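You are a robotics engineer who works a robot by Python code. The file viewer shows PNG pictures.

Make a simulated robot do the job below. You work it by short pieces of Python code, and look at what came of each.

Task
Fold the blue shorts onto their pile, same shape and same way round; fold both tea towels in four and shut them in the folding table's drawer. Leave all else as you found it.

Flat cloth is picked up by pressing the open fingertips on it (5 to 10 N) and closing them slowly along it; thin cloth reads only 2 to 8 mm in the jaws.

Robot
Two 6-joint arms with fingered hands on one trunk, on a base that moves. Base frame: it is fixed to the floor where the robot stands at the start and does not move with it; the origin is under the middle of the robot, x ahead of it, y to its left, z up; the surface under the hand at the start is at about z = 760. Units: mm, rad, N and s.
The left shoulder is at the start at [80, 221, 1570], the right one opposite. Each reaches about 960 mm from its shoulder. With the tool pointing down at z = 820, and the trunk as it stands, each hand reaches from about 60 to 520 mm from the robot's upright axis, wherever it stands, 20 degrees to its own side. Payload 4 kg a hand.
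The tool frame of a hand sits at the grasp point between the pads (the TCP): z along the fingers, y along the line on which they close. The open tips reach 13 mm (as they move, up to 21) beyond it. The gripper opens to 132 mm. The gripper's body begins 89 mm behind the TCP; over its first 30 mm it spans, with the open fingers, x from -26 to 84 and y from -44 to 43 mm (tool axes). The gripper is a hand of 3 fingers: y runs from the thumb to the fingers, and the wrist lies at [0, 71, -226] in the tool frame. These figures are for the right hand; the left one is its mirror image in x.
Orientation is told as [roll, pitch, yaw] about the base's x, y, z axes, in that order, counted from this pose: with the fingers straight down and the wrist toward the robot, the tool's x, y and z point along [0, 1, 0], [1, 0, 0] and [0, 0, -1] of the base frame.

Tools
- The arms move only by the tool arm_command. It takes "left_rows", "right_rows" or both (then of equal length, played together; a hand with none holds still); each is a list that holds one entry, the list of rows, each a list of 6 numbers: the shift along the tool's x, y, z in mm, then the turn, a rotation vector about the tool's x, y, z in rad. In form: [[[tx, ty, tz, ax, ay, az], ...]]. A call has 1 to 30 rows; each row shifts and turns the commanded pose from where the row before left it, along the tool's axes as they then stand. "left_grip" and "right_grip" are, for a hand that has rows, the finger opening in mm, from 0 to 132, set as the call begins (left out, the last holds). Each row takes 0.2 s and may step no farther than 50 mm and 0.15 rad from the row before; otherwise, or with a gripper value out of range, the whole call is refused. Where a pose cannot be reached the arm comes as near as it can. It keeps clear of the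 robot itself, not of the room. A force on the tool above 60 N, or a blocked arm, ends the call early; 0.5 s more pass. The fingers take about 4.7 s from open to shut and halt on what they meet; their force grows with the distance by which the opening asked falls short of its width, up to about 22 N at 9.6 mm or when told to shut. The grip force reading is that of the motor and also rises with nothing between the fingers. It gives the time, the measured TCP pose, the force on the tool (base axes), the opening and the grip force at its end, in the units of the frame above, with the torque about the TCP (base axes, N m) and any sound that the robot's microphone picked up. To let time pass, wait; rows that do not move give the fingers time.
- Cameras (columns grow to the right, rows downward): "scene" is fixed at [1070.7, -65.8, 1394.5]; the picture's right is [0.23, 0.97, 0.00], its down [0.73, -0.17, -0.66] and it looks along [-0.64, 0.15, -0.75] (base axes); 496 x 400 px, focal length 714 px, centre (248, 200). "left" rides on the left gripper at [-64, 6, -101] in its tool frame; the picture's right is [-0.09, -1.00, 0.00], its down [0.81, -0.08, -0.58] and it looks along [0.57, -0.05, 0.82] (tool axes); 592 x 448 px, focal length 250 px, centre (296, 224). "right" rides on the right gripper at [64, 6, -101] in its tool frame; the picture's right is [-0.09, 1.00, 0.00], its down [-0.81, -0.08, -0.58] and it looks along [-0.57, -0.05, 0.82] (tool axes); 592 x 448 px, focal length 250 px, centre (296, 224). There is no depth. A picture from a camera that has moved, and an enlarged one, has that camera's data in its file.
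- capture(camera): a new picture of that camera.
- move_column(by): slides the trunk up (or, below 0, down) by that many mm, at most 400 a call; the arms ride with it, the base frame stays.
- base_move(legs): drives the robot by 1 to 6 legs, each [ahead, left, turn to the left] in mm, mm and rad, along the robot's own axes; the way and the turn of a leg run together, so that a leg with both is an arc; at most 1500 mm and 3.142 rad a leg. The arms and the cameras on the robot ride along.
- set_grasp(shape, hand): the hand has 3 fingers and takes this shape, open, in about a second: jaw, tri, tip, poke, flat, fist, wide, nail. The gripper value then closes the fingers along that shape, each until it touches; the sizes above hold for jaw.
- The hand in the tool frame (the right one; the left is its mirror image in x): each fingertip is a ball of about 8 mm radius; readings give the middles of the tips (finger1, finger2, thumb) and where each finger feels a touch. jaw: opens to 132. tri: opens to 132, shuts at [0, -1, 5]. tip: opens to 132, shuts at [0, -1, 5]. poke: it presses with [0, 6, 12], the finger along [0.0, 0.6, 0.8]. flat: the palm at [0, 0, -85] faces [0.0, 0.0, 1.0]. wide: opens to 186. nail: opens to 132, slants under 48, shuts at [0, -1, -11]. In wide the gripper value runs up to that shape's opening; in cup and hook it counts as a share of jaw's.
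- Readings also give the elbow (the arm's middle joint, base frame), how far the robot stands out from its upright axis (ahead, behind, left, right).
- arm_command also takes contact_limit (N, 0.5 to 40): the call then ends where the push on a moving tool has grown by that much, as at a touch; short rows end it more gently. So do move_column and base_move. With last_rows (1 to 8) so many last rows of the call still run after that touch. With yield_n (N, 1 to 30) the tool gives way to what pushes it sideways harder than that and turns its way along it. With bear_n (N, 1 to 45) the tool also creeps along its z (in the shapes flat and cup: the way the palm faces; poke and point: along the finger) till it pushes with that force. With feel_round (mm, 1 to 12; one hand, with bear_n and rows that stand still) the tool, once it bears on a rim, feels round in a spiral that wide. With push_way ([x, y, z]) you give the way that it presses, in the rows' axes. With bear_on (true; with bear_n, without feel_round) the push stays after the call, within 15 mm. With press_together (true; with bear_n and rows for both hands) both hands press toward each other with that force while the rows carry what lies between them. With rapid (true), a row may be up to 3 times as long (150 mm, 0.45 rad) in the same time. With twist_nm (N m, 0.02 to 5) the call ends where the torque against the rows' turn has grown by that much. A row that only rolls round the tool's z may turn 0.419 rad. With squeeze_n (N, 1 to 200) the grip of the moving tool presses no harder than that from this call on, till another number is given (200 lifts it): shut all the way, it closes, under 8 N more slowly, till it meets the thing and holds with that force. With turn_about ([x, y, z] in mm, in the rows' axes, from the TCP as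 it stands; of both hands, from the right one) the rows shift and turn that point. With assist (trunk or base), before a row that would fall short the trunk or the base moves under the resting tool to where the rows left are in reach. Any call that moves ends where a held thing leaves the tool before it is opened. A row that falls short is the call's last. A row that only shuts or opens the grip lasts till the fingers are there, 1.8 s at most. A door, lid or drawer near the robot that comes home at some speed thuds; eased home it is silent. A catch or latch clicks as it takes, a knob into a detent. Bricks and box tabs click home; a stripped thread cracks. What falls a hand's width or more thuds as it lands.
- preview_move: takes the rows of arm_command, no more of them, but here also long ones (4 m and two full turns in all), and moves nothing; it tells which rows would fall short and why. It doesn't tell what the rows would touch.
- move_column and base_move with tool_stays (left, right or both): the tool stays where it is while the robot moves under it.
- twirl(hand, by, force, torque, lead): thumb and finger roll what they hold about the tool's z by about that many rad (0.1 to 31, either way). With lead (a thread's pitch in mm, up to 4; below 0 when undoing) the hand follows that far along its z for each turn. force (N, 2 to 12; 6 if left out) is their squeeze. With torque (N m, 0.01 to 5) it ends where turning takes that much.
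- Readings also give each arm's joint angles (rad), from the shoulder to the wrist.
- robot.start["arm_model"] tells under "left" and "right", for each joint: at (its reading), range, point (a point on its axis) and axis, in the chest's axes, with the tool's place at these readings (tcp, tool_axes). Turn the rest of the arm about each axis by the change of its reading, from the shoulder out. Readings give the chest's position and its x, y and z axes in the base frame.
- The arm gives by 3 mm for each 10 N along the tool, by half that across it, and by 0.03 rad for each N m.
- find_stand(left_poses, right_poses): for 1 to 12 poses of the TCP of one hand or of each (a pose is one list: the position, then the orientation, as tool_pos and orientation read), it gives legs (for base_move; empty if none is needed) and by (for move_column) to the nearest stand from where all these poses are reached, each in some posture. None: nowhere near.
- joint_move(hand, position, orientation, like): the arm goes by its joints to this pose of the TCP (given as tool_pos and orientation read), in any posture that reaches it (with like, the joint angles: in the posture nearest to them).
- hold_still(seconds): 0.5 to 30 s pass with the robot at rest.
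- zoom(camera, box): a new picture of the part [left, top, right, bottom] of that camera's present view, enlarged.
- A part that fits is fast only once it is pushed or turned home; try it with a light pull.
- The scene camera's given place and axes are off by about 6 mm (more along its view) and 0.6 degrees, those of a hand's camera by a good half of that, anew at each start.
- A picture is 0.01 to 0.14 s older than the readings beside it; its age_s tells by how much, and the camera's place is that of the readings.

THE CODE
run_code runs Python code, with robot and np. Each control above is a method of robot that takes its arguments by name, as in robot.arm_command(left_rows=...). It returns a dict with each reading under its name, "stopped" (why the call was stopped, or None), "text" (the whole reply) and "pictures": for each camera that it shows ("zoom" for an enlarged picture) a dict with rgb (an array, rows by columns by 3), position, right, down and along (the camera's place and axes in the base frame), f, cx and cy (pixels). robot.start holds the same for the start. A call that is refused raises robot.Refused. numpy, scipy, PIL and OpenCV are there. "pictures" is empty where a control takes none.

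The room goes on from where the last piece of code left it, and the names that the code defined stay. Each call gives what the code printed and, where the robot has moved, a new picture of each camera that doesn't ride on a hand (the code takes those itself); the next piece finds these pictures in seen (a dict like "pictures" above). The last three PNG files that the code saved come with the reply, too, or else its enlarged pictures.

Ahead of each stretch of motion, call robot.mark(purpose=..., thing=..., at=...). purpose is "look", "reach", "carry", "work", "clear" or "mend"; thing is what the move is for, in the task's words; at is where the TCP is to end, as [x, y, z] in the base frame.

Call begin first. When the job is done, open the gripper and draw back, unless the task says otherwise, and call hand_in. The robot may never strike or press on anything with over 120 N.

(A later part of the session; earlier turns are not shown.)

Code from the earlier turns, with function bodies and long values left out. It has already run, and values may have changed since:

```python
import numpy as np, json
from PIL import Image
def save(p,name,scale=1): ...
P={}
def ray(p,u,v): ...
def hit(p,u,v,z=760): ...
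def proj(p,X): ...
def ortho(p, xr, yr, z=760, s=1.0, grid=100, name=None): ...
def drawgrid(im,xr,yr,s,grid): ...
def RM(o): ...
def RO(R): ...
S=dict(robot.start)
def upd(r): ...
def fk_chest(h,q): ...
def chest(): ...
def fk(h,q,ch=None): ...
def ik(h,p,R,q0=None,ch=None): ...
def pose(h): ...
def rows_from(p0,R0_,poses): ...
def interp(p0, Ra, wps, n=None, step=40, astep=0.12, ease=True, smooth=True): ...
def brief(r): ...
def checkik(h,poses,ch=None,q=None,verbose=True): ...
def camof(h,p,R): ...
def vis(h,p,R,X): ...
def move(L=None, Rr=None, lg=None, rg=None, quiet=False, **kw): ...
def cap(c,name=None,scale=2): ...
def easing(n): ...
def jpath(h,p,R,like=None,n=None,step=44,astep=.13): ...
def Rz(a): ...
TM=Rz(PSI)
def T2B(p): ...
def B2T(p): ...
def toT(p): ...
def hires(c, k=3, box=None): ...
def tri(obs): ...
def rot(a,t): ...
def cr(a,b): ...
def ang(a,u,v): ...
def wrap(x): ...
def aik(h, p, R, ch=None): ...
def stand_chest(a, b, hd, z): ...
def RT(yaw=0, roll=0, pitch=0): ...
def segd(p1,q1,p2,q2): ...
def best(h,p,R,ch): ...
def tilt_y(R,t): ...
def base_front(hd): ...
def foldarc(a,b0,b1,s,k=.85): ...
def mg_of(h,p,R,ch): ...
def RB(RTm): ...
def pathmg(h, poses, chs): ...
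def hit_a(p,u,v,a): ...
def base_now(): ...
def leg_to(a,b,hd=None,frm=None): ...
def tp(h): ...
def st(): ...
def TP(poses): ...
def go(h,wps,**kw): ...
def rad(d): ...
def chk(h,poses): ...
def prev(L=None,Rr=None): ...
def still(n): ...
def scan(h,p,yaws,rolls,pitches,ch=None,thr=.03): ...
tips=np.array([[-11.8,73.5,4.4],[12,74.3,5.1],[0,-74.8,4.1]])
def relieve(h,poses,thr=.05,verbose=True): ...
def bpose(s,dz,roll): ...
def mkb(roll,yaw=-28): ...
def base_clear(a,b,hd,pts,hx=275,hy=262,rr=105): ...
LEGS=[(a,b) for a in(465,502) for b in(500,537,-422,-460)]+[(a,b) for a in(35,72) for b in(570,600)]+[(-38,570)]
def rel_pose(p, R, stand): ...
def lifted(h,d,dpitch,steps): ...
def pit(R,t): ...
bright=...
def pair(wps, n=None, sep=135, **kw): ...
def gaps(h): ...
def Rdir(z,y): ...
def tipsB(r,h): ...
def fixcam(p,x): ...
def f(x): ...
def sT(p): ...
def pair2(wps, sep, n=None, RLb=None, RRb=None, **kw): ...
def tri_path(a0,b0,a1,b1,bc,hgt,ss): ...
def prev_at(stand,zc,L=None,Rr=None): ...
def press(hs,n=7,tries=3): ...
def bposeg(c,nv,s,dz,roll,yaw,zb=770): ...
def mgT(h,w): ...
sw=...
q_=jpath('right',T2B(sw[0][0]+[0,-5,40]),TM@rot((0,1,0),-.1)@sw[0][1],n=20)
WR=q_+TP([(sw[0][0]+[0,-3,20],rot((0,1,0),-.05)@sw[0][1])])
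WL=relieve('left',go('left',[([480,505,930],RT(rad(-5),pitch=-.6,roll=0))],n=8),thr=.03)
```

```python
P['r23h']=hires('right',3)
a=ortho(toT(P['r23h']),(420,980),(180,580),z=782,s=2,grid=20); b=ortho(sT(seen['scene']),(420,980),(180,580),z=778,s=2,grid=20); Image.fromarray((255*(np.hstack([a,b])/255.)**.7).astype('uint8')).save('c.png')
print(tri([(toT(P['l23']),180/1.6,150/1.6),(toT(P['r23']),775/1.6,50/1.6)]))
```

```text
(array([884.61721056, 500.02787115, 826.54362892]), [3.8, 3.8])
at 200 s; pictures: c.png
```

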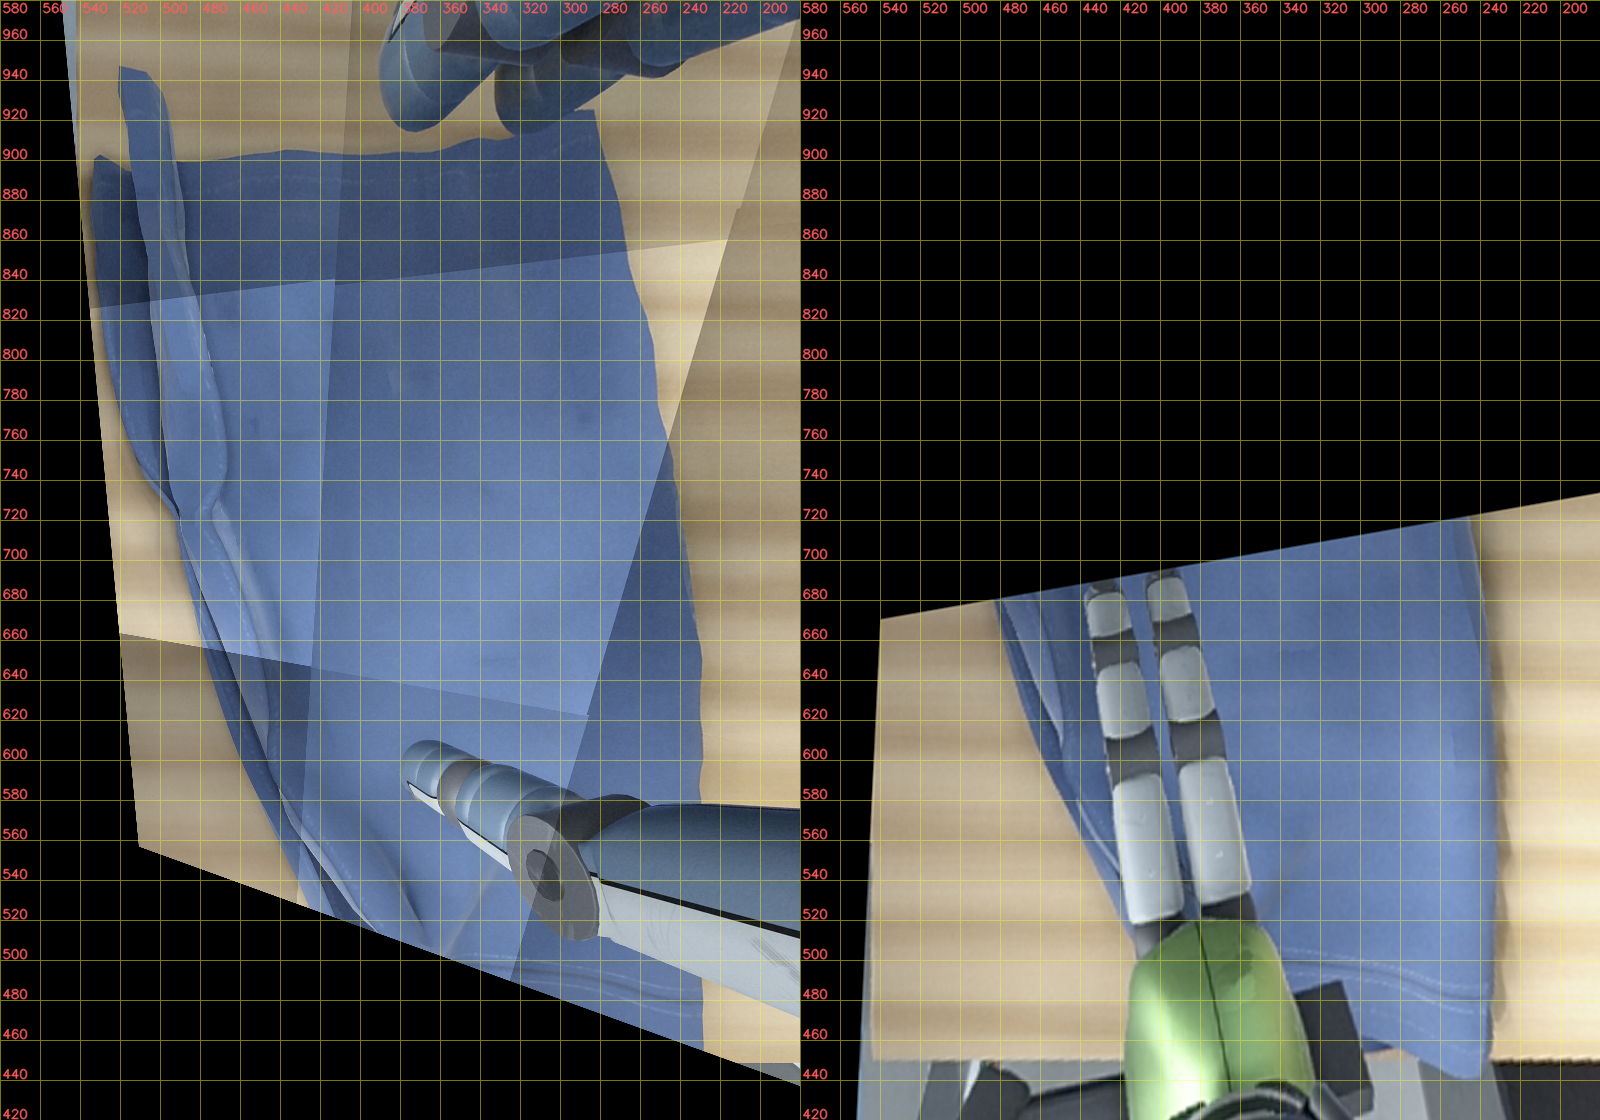

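```python
print(tri([(toT(P['l10']),725/2,750/2),(toT(P['l9']),513/2,822/2),(toT(P['l23']),399/1.6,543/1.6)]))
print(tri([(toT(P['l10']),386/2,400/2),(toT(P['l23']),217/1.6,245/1.6)]))
for z in[830,850]: print([hit(toT(P['l10']),u/2,v/2,z).round().tolist() for u,v in[(400,390),(600,435),(770,480)]])
```

```text
(array([646.98222754, 904.82714625, 841.22827389]), [3.8, 2.2, 1.8])
(array([847.62303612, 576.64651463, 840.77241369]), [2.1, 2.1])
[[851.0, 582.0, 830.0], [739.0, 578.0, 830.0], [667.0, 579.0, 830.0]]
[[825.0, 560.0, 850.0], [729.0, 556.0, 850.0], [667.0, 557.0, 850.0]]
at 200 s; pictures: none, as the robot has not moved
```

```python
sw=[bposeg((815,447),(-.1,.995),*x,8,zb=774) for x in [(-18,4,.5),(-5,0,.5),(9,0,.5),(23,0,.5),(37,1,.5),(51,2,.5),(65,2,.5),(78,2,.5),(88,4,.5)]]
W=relieve('right',go('right',[(sw[0][0]+[-15,-10,45],rot((0,1,0),-.1)@sw[0][1]),sw[0]],n=7)[:-1],thr=.03)+TP(sw)
e=(sw[-1][0]+[0,-4,28],rot((0,1,0),-.05)@sw[-1][1])
W+=relieve('right',TP([e]+interp(*e,[(np.array([760,470,900.]),RT(rad(5),pitch=-.3,roll=.4)),(np.array([690,330,960.]),RT(rad(0),pitch=-.45,roll=.55))],n=9)),thr=.03)
chk('right',W)
if prev(None,W):
    robot.mark(purpose='mend',thing='blue shorts',at=T2B(sw[-1][0]).tolist())
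    r=move(Rr=W,quiet=True); print(r['stopped']); st()
    P['r24']=cap('right'); bright(P['r24'],'b.png',sc=1.6); bright(cap('left'),'a.png',sc=1.6)
    a=ortho(toT(P['r24']),(420,980),(180,580),z=778,s=2,grid=20); b=ortho(sT(cap('scene')),(420,980),(180,580),z=778,s=2,grid=20); Image.fromarray((255*(np.hstack([a,b])/255.)**.7).astype('uint8')).save('c.png')
```

```text
right 25 rows, min margin -9 max joint step 0.33
right hand would fall short: row 13, 14, 15 (row 13: the arm is stretched; short by 11.0 mm and 0.0 rad; another posture of the arm reaches the last pose; with assist the robot looks for a place from which the rows are in reach)
right fingertips at the last pose, as now bent (base frame): [[825.0, -10.0, 990.0], [818.0, -30.0, 978.0], [713.0, 65.0, 929.0]]
at 200 s; pictures: scene
```

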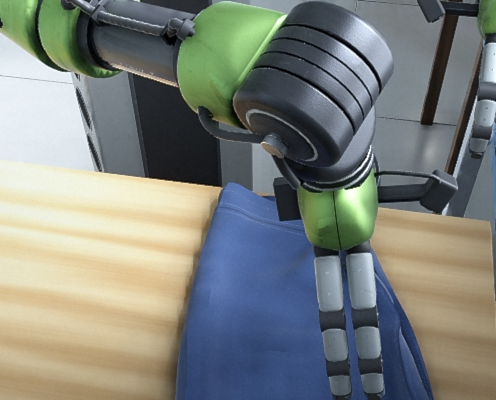

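```python
for ca,yw,ro in[(805,0,.62),(795,-5,.68),(785,-5,.7)]:
    sw=[bposeg((ca,445),(-.14,.99),*x,ro,yw,zb=775) for x in [(-18,4),(-5,0),(9,0),(23,0),(37,1),(51,2),(65,2),(78,2),(88,4)]]
    print(ca,[mgT('right',w) for w in sw])
    if min(mgT('right',w) for w in sw)>.03: break
W=relieve('right',go('right',[(sw[0][0]+[-15,-10,45],rot((0,1,0),-.1)@sw[0][1]),sw[0]],n=7)[:-1],thr=.03)+TP(sw)
e=(sw[-1][0]+[-3,-6,28],rot((0,1,0),-.05)@sw[-1][1])
W+=relieve('right',TP([e]+interp(*e,[(np.array([750,470,900.]),RT(rad(0),pitch=-.3,roll=.55)),(np.array([690,330,960.]),RT(rad(0),pitch=-.45,roll=.55))],n=9)),thr=.03)
chk('right',W)
if prev(None,W):
    robot.mark(purpose='mend',thing='blue shorts',at=T2B(sw[-1][0]).tolist())
    r=move(Rr=W,quiet=True); print(r['stopped']); st()
    P['r24']=cap('right'); bright(P['r24'],'b.png',sc=1.6); bright(cap('left'),'a.png',sc=1.6)
    a=ortho(toT(P['r24']),(420,980),(180,580),z=778,s=2,grid=20); b=ortho(sT(cap('scene')),(420,980),(180,580),z=778,s=2,grid=20); Image.fromarray((255*(np.hstack([a,b])/255.)**.7).astype('uint8')).save('c.png')
```

```text
805 [0.42, 0.45, 0.48, 0.51, 0.54, 0.53, 0.46, 0.37, 0.31]
right 25 rows, min margin 0.2 max joint step 0.39
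None
base T 302 156 35.7 chest z 1467.5
  left T [479.8 504.5 929.6] rpy deg [  3.4 -34.3  -6.1] open 60.4 F [1.5, -0.8, 1.2] q [-0.028, -0.468, 0.0, 2.265, -0.105, -1.843, -0.689]
  right T [689.5 330.1 959.9] rpy deg [ 34.6 -21.9 -14.4] open 131.6 F [0.2, -1.7, -0.1] q [-0.237, -0.363, 0.0, 2.206, 0.543, -1.571, 0.866]
at 206 s; pictures: scene, b.png, a.png, c.png
```

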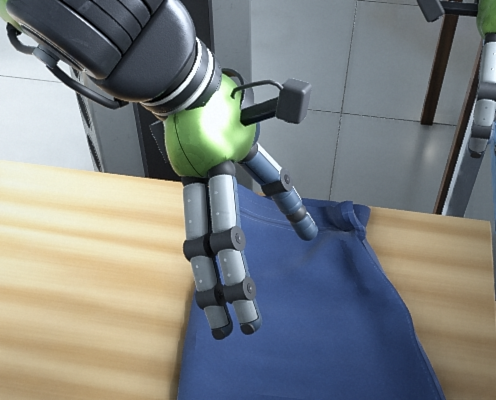

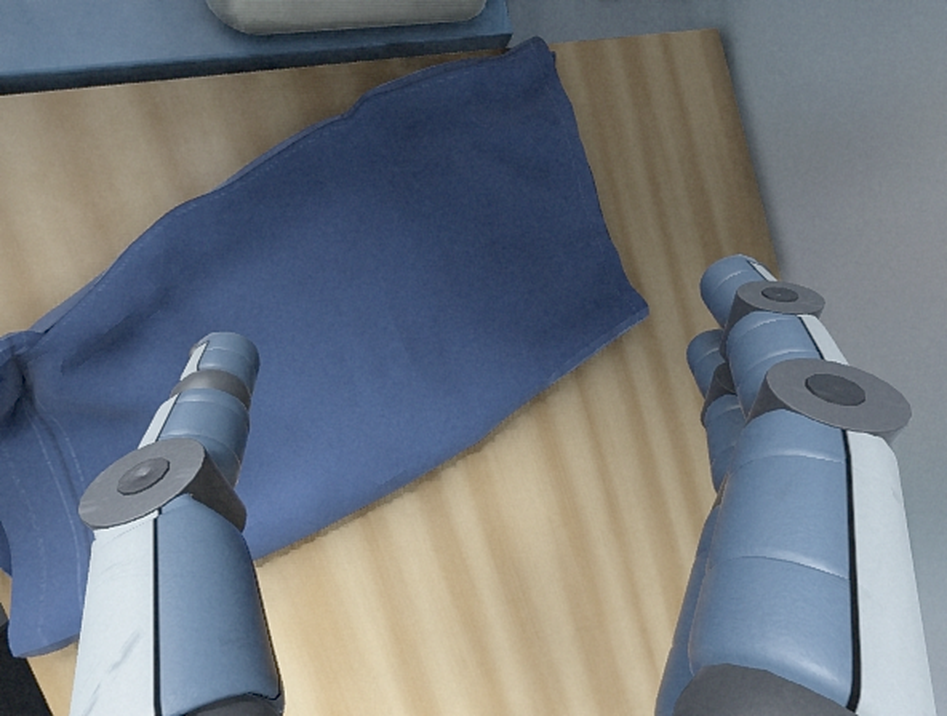

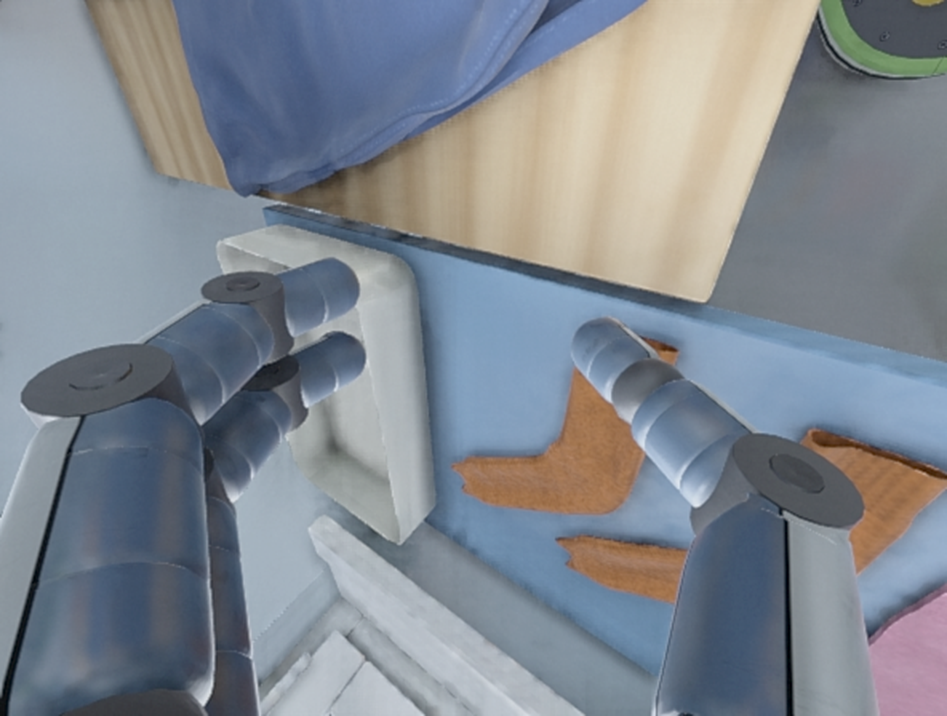

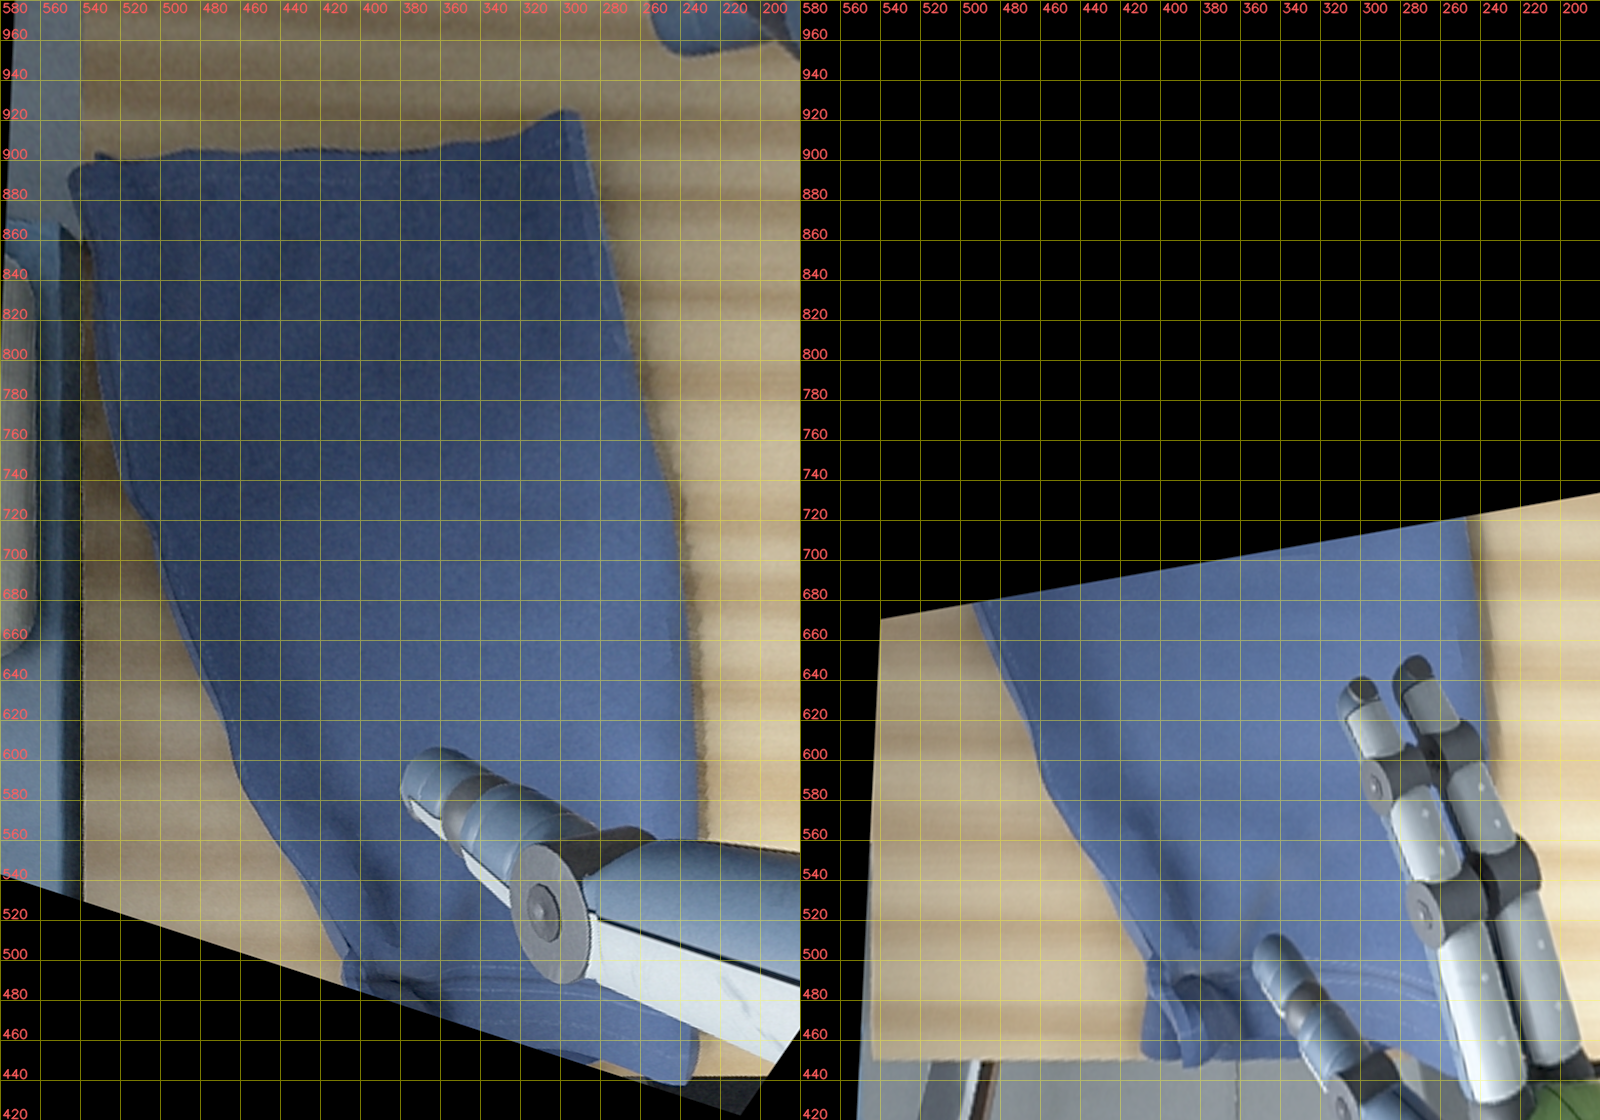

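```python
print('here',[mgT('left',(np.array([711,468,z]),RT(0,roll=-.03))) for z in(778,800)],[mgT('right',(np.array([711,273,z]),RT(0,roll=.03))) for z in(778,800)])
for hd,a,b in[(0,160,-300),(0,300,-110),(-15,300,-110),(-25,280,-90),(-15,230,-140),(-25,330,-60)]:
    s=f'{hd} {a} {b} clr {base_clear(a,b,rad(hd),LEGS):.0f} '
    for zc in[1470,1510,1550,1580]:
        ch=stand_chest(a,b,rad(hd),zc)
        ms=[mg_of(h,[780,bb,820],RT(0,pitch=.0),ch) for h,bb in[('left',-220),('right',-415)]]+[mg_of(h,[525,bb,1060],RT(0,pitch=-.8),ch) for h,bb in[('left',-220),('right',-415)]]
        s+=f'| {zc}: '+' '.join(f'{m:.2f}' for m in ms)
    print(s)
```

```text
here [-9.0, 0.12] [0.08, 0.02]
0 160 -300 clr 30 | 1470: -9.00 -9.00 -0.10 -0.07| 1510: -9.00 -9.00 0.05 0.08| 1550: -9.00 -9.00 0.18 0.21| 1580: -9.00 -9.00 0.27 0.29
0 300 -110 clr 50 | 1470: 0.24 -0.14 -0.19 -0.17| 1510: -9.00 0.00 -0.06 -0.06| 1550: -9.00 0.17 0.06 0.06| 1580: -9.00 0.26 0.15 0.14
-15 300 -110 clr 19 | 1470: 0.05 -0.04 -0.21 -0.13| 1510: 0.19 0.16 -0.08 -0.03| 1550: -9.00 -9.00 0.04 0.08| 1580: -9.00 -9.00 0.14 0.17
-25 280 -90 clr 48 | 1470: 0.02 -9.00 -0.21 -0.04| 1510: 0.16 -9.00 -0.08 0.07| 1550: 0.36 -9.00 0.04 0.17| 1580: -9.00 -9.00 0.13 0.25
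-15 230 -140 clr 36 | 1470: 0.11 -9.00 -0.18 -0.05| 1510: -9.00 -9.00 -0.05 0.05| 1550: -9.00 -9.00 0.08 0.15| 1580: -9.00 -9.00 0.17 0.24
-25 330 -60 clr 50 | 1470: 0.05 0.04 -0.22 -0.06| 1510: 0.17 -9.00 -0.10 0.04| 1550: 0.33 -9.00 0.02 0.14| 1580: 0.17 -9.00 0.11 0.22
at 206 s; pictures: none, as the robot has not moved
```

```python
out=[]
for hd in[5,0,-5,-10,-15,-20]:
  for a in[270,300,330,360]:
    for b in[-130,-110,-90,-70]:
      clr=base_clear(a,b,rad(hd),LEGS)
      if clr<35: continue
      for zc in[1480,1500,1520,1540,1560]:
        ch=stand_chest(a,b,rad(hd),zc)
        e=min(mg_of(h,[782,bb,822],RT(0,pitch=0),ch) for h,bb in[('left',-220),('right',-415)])
        s=min(max(mg_of(h,[525,bb,1050],RT(0,pitch=pt),ch) for pt in[-.8,-1.0,-1.2]) for h,bb in[('left',-220),('right',-415)])
        if e>0 and s>0: out.append((round(float(min(e,s)),2),hd,a,b,zc,round(clr),round(float(e),2),round(float(s),2)))
out.sort(reverse=True); print(*out[:12],sep='\n')
out=[]
for hd in[0,8,16,24,30]:
  for a in[260,290,320]:
    for b in[150,170,190]:
      clr=base_clear(a,b,rad(hd),LEGS)
      if clr<35: continue
      for zc in[1467,1500,1530]:
        ch=stand_chest(a,b,rad(hd),zc)
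        e=min(mg_of(h,[711,bb,778],RT(0,pitch=0),ch) for h,bb in[('left',468),('right',273)])
        if e>0: out.append((round(float(e),2),hd,a,b,zc,round(clr)))
out.sort(reverse=True); print(*out[:8],sep='\n')
print([mgT('left',(np.array([705,466,778]),RT(rad(y),roll=ro))) for y in(0,-10,10) for ro in(0,.05)])
```

```text
(0.11, -10, 360, -90, 1560, 43, 0.17, 0.11)
(0.1, -10, 330, -90, 1540, 43, 0.15, 0.1)
(0.1, -15, 360, -70, 1560, 52, 0.24, 0.1)
(0.09, -15, 330, -70, 1540, 52, 0.24, 0.09)
(0.08, -10, 360, -70, 1540, 63, 0.1, 0.08)
(0.08, -20, 360, -70, 1560, 41, 0.18, 0.08)
(0.07, -10, 360, -90, 1540, 43, 0.08, 0.07)
(0.06, -5, 360, -90, 1540, 56, 0.06, 0.06)
(0.06, -10, 330, -70, 1520, 63, 0.07, 0.06)
(0.06, -15, 300, -90, 1520, 38, 0.25, 0.06)
(0.05, -5, 360, -110, 1540, 36, 0.05, 0.05)
(0.05, -10, 330, -90, 1520, 43, 0.06, 0.05)
(0.32, 16, 290, 150, 1530, 57)
(0.3, 16, 290, 170, 1530, 38)
(0.29, 24, 320, 150, 1530, 42)
(0.26, 16, 260, 150, 1500, 69)
(0.24, 16, 260, 170, 1500, 52)
(0.22, 16, 320, 150, 1530, 49)
(0.22, 16, 260, 190, 1500, 36)
(0.21, 24, 290, 150, 1500, 56)
[0.24, 0.23, 0.23, 0.23, 0.23, 0.23]
at 206 s; pictures: none, as the robot has not moved
```

```python
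WL=relieve('left',go('left',[([660,478,860],RT(0,pitch=-.3,roll=-.02)),([706,467,812],RT(0,pitch=-.1,roll=-.02)),([709,466,787],RT(0,pitch=-.015,roll=-.02))],n=14),thr=.02)
WR=relieve('right',go('right',[([705,270,870],RT(0,pitch=-.28,roll=.2)),([711,272,812],RT(0,pitch=-.08,roll=.04)),([712,273,787],RT(0,pitch=-.015,roll=.02))],n=14),thr=.02)
chk('left',WL); chk('right',WR); print([round(np.linalg.norm(a[0]-b[0])) for a,b in zip(WL,WR)])
if prev(WL,WR):
    robot.mark(purpose='reach',thing='blue shorts',at=T2B([712,273,779]).tolist())
    r=move(L=WL,Rr=WR,lg=66,rg=66,quiet=True); print(r['stopped']); st()
    bright(cap('left'),'a.png',sc=1.5); bright(cap('right'),'b.png',sc=1.5)
```

```text
left lean added [0, 0, 0, np.float64(0.03), np.float64(0.05), np.float64(0.07), np.float64(0.08), np.float64(0.08), np.float64(0.08), np.float64(0.09), np.float64(0.06), 0, 0, 0]
left 14 rows, min margin 0.02 max joint step 0.3
right 14 rows, min margin 0.04 max joint step 0.09
[270, 262, 255, 249, 244, 238, 231, 222, 214, 206, 199, 195, 194, 193]
None
base T 302 156 35.7 chest z 1467.5
  left T [709.5 466.1 786.5] rpy deg [-1.1 -0.8 -0.1] open 66.1 F [0.2, -0.3, 0.9] q [-0.461, 0.59, 0.0, 0.599, -0.093, -1.864, -0.166]
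  right T [712.4 272.7 786.5] rpy deg [ 1.1 -0.7 -0.1] open 66.0 F [-0.6, -1.2, 0.1] q [-0.093, 0.002, 0.0, 1.45, 0.475, -1.951, 0.773]
at 210 s; pictures: scene, a.png, b.png
```

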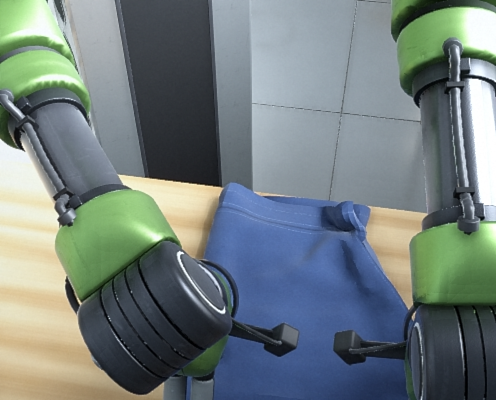

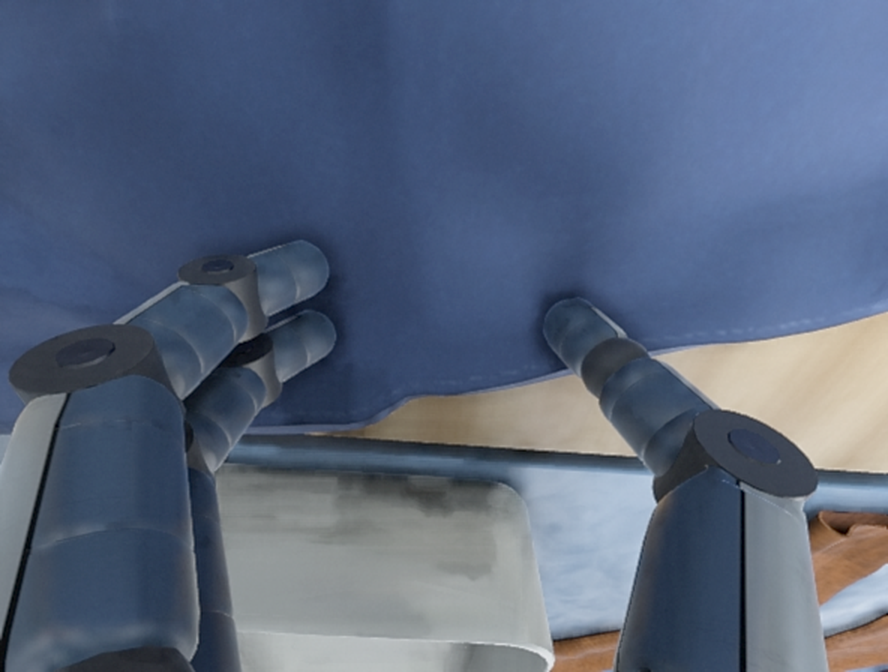

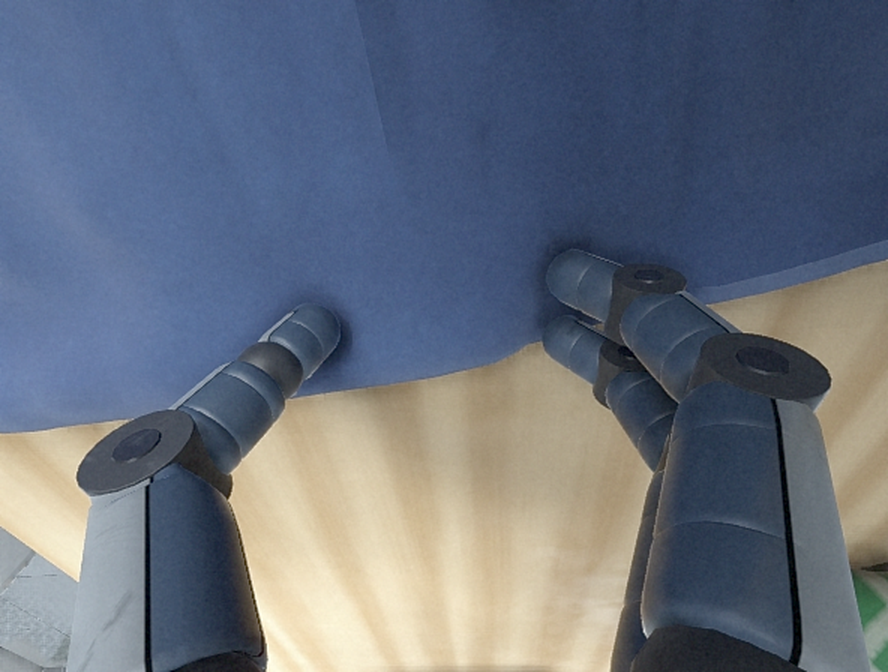

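```python
F0={h:S[h+'_contact_force'][2] for h in['left','right']}
r=upd(robot.arm_command(left_rows=[[[0,0,2,0,0,0]]*2+[[0]*6]*3],right_rows=[[[2,0,2,0,0,0]]*2+[[0]*6]*3],bear_n=8)); st()
todo=[h for h in F0 if S[h+'_contact_force'][2]-F0[h]<5]
if todo: r=upd(robot.arm_command(**{h+'_rows':still(3) for h in todo},bear_n=8)); st()
robot.mark(purpose='work',thing='blue shorts',at=T2B([712,277,779]).tolist())
r=upd(robot.arm_command(left_rows=still(13),right_rows=still(13),left_grip=0,right_grip=0,bear_n=8)); print(r['stopped']); st(); print(gaps('left'),gaps('right'),S['left_fingertips'],S['right_fingertips'])
bright(cap('left'),'a.png',sc=2); bright(cap('right'),'b.png',sc=2)
```

```text
base T 302 156 35.7 chest z 1467.7
  left T [710.3 465.8 777.8] rpy deg [-1.  -0.8 -0. ] open 66.1 F [-0.4, 0.7, 6.1] q [-0.461, 0.637, 0.0, 0.48, -0.091, -1.794, -0.157]
  right T [712.2 276.7 777.5] rpy deg [ 1.1 -0.7 -0. ] open 65.6 F [-0.8, -1.7, 6.9] q [-0.099, 0.017, 0.0, 1.403, 0.475, -1.922, 0.764]
None
base T 302 156 35.7 chest z 1467.6
  left T [710.8 465.2 777.6] rpy deg [-1.1 -0.8 -0. ] open 8.0 F [-0.1, 0.1, 8.5] q [-0.463, 0.646, 0.0, 0.463, -0.089, -1.787, -0.155]
  right T [713.1 278.  777.2] rpy deg [ 1.1 -0.8 -0.1] open 10.5 F [0.5, -0.4, 7.0] q [-0.099, 0.021, 0.0, 1.398, 0.475, -1.918, 0.764]
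[8.5, 8.3] [8.6, 7.3] [[-12.0, 6.7, 5.5], [12.1, 6.8, 3.5], [0.3, -14.4, 4.0]] [[11.6, 2.3, 3.8], [-11.8, 0.9, 4.0], [-0.2, -19.2, 2.1]]
at 218 s; pictures: scene, a.png, b.png
```

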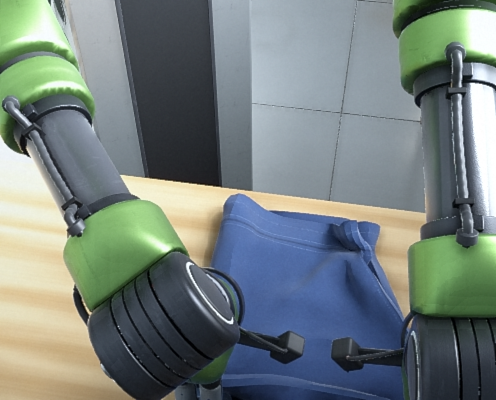

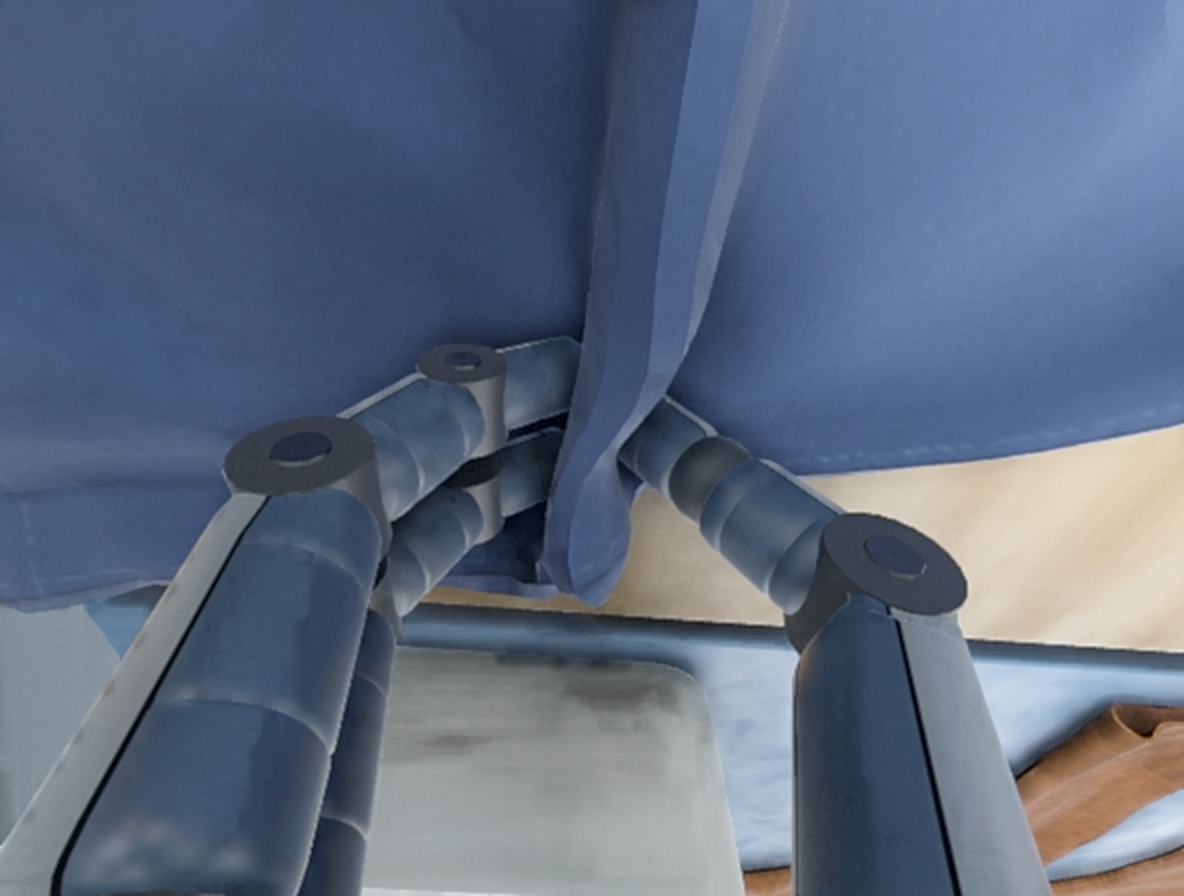

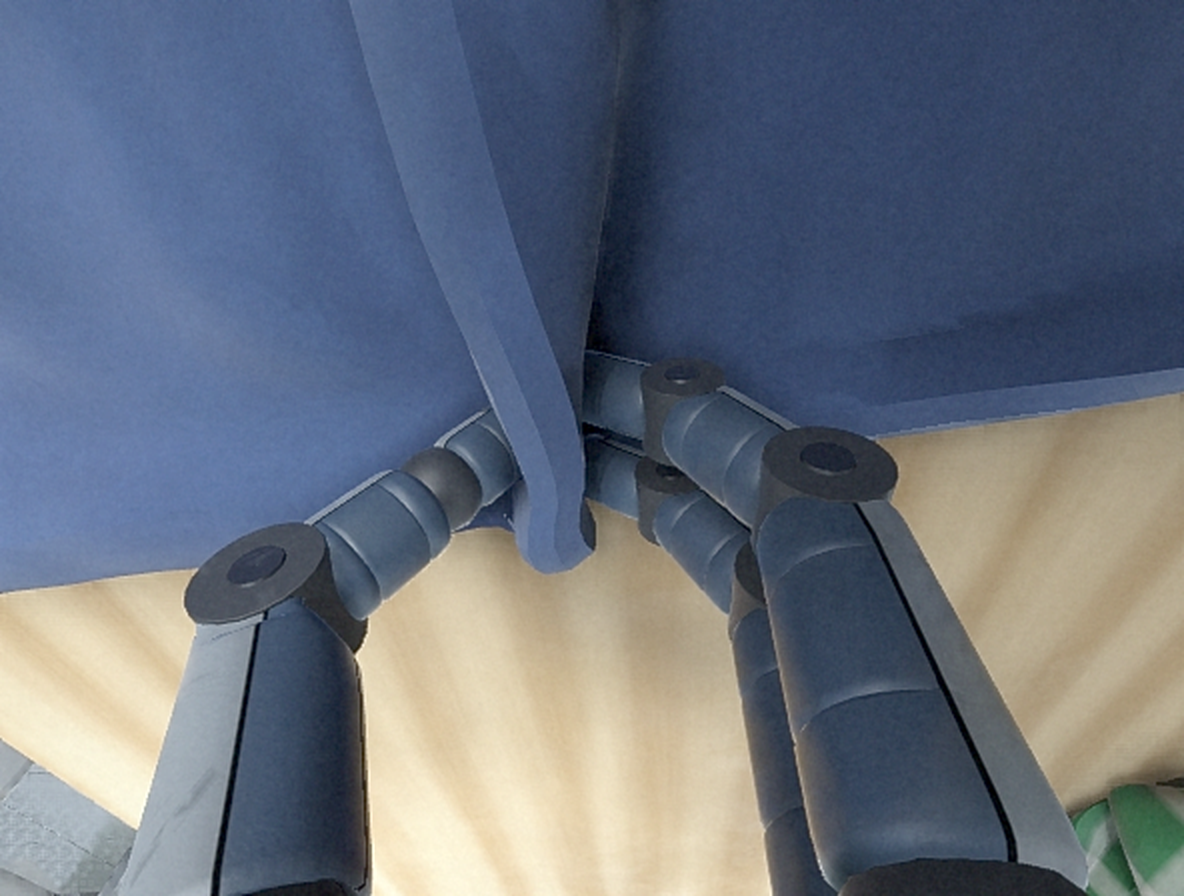

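```python
robot.mark(purpose='carry',thing='blue shorts',at=T2B([690,250,1090]).tolist())
r=upd(robot.move_column(by=75)); print(r['stopped']); st()
pl,Rl=tp('left'); pr,Rr_=tp('right')
WL=relieve('left',go('left',[(pl+[-3,-6,70],pit(Rl,-.35)),(pl+[-25,-30,238],pit(Rl,-.9))],n=10),thr=.03)
WR=relieve('right',go('right',[(pr+[-3,-6,70],pit(Rr_,-.35)),(pr+[-25,-30,238],pit(Rr_,-.9))],n=10),thr=.03)
chk('left',WL); chk('right',WR)
if prev(WL,WR):
    r=move(L=WL,Rr=WR,quiet=True); print(r['stopped']); st(); print(gaps('left'),gaps('right'))
    bright(cap('scene'),'c.png',g=.6); bright(cap('left'),'a.png',sc=1.5); bright(cap('right'),'b.png',sc=1.5)
```

```text
None
base T 302 156 35.7 chest z 1542.7
  left T [710.5 465.4 849.9] rpy deg [-1.1 -0.8 -0.1] open 7.7 F [0.4, -1.0, -0.8] q [-0.463, 0.642, 0.0, 0.463, -0.089, -1.782, -0.155]
  right T [713.  277.  848.5] rpy deg [ 1.  -0.8 -0.1] open 9.9 F [-0.4, 0.4, -1.0] q [-0.101, 0.017, 0.0, 1.393, 0.471, -1.909, 0.761]
left 10 rows, min margin 0.08 max joint step 0.28
right 10 rows, min margin 0.11 max joint step 0.13
None
base T 302 156 35.7 chest z 1542.6
  left T [ 684.1  435.5 1088.5] rpy deg [ -0.9 -52.3  -0. ] open 7.5 F [2.2, -1.2, 0.0] q [-0.442, -0.126, 0.0, 2.154, 0.051, -1.817, -0.173]
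  right T [ 686.7  247.5 1087.1] rpy deg [  1.1 -52.2   0.1] open 9.2 F [0.6, -1.4, -1.0] q [-0.703, -0.377, 0.0, 2.358, -0.216, -1.904, 1.232]
[7.5, 6.8] [8.8, 7.3]
at 223 s; pictures: scene, c.png, a.png, b.png
```

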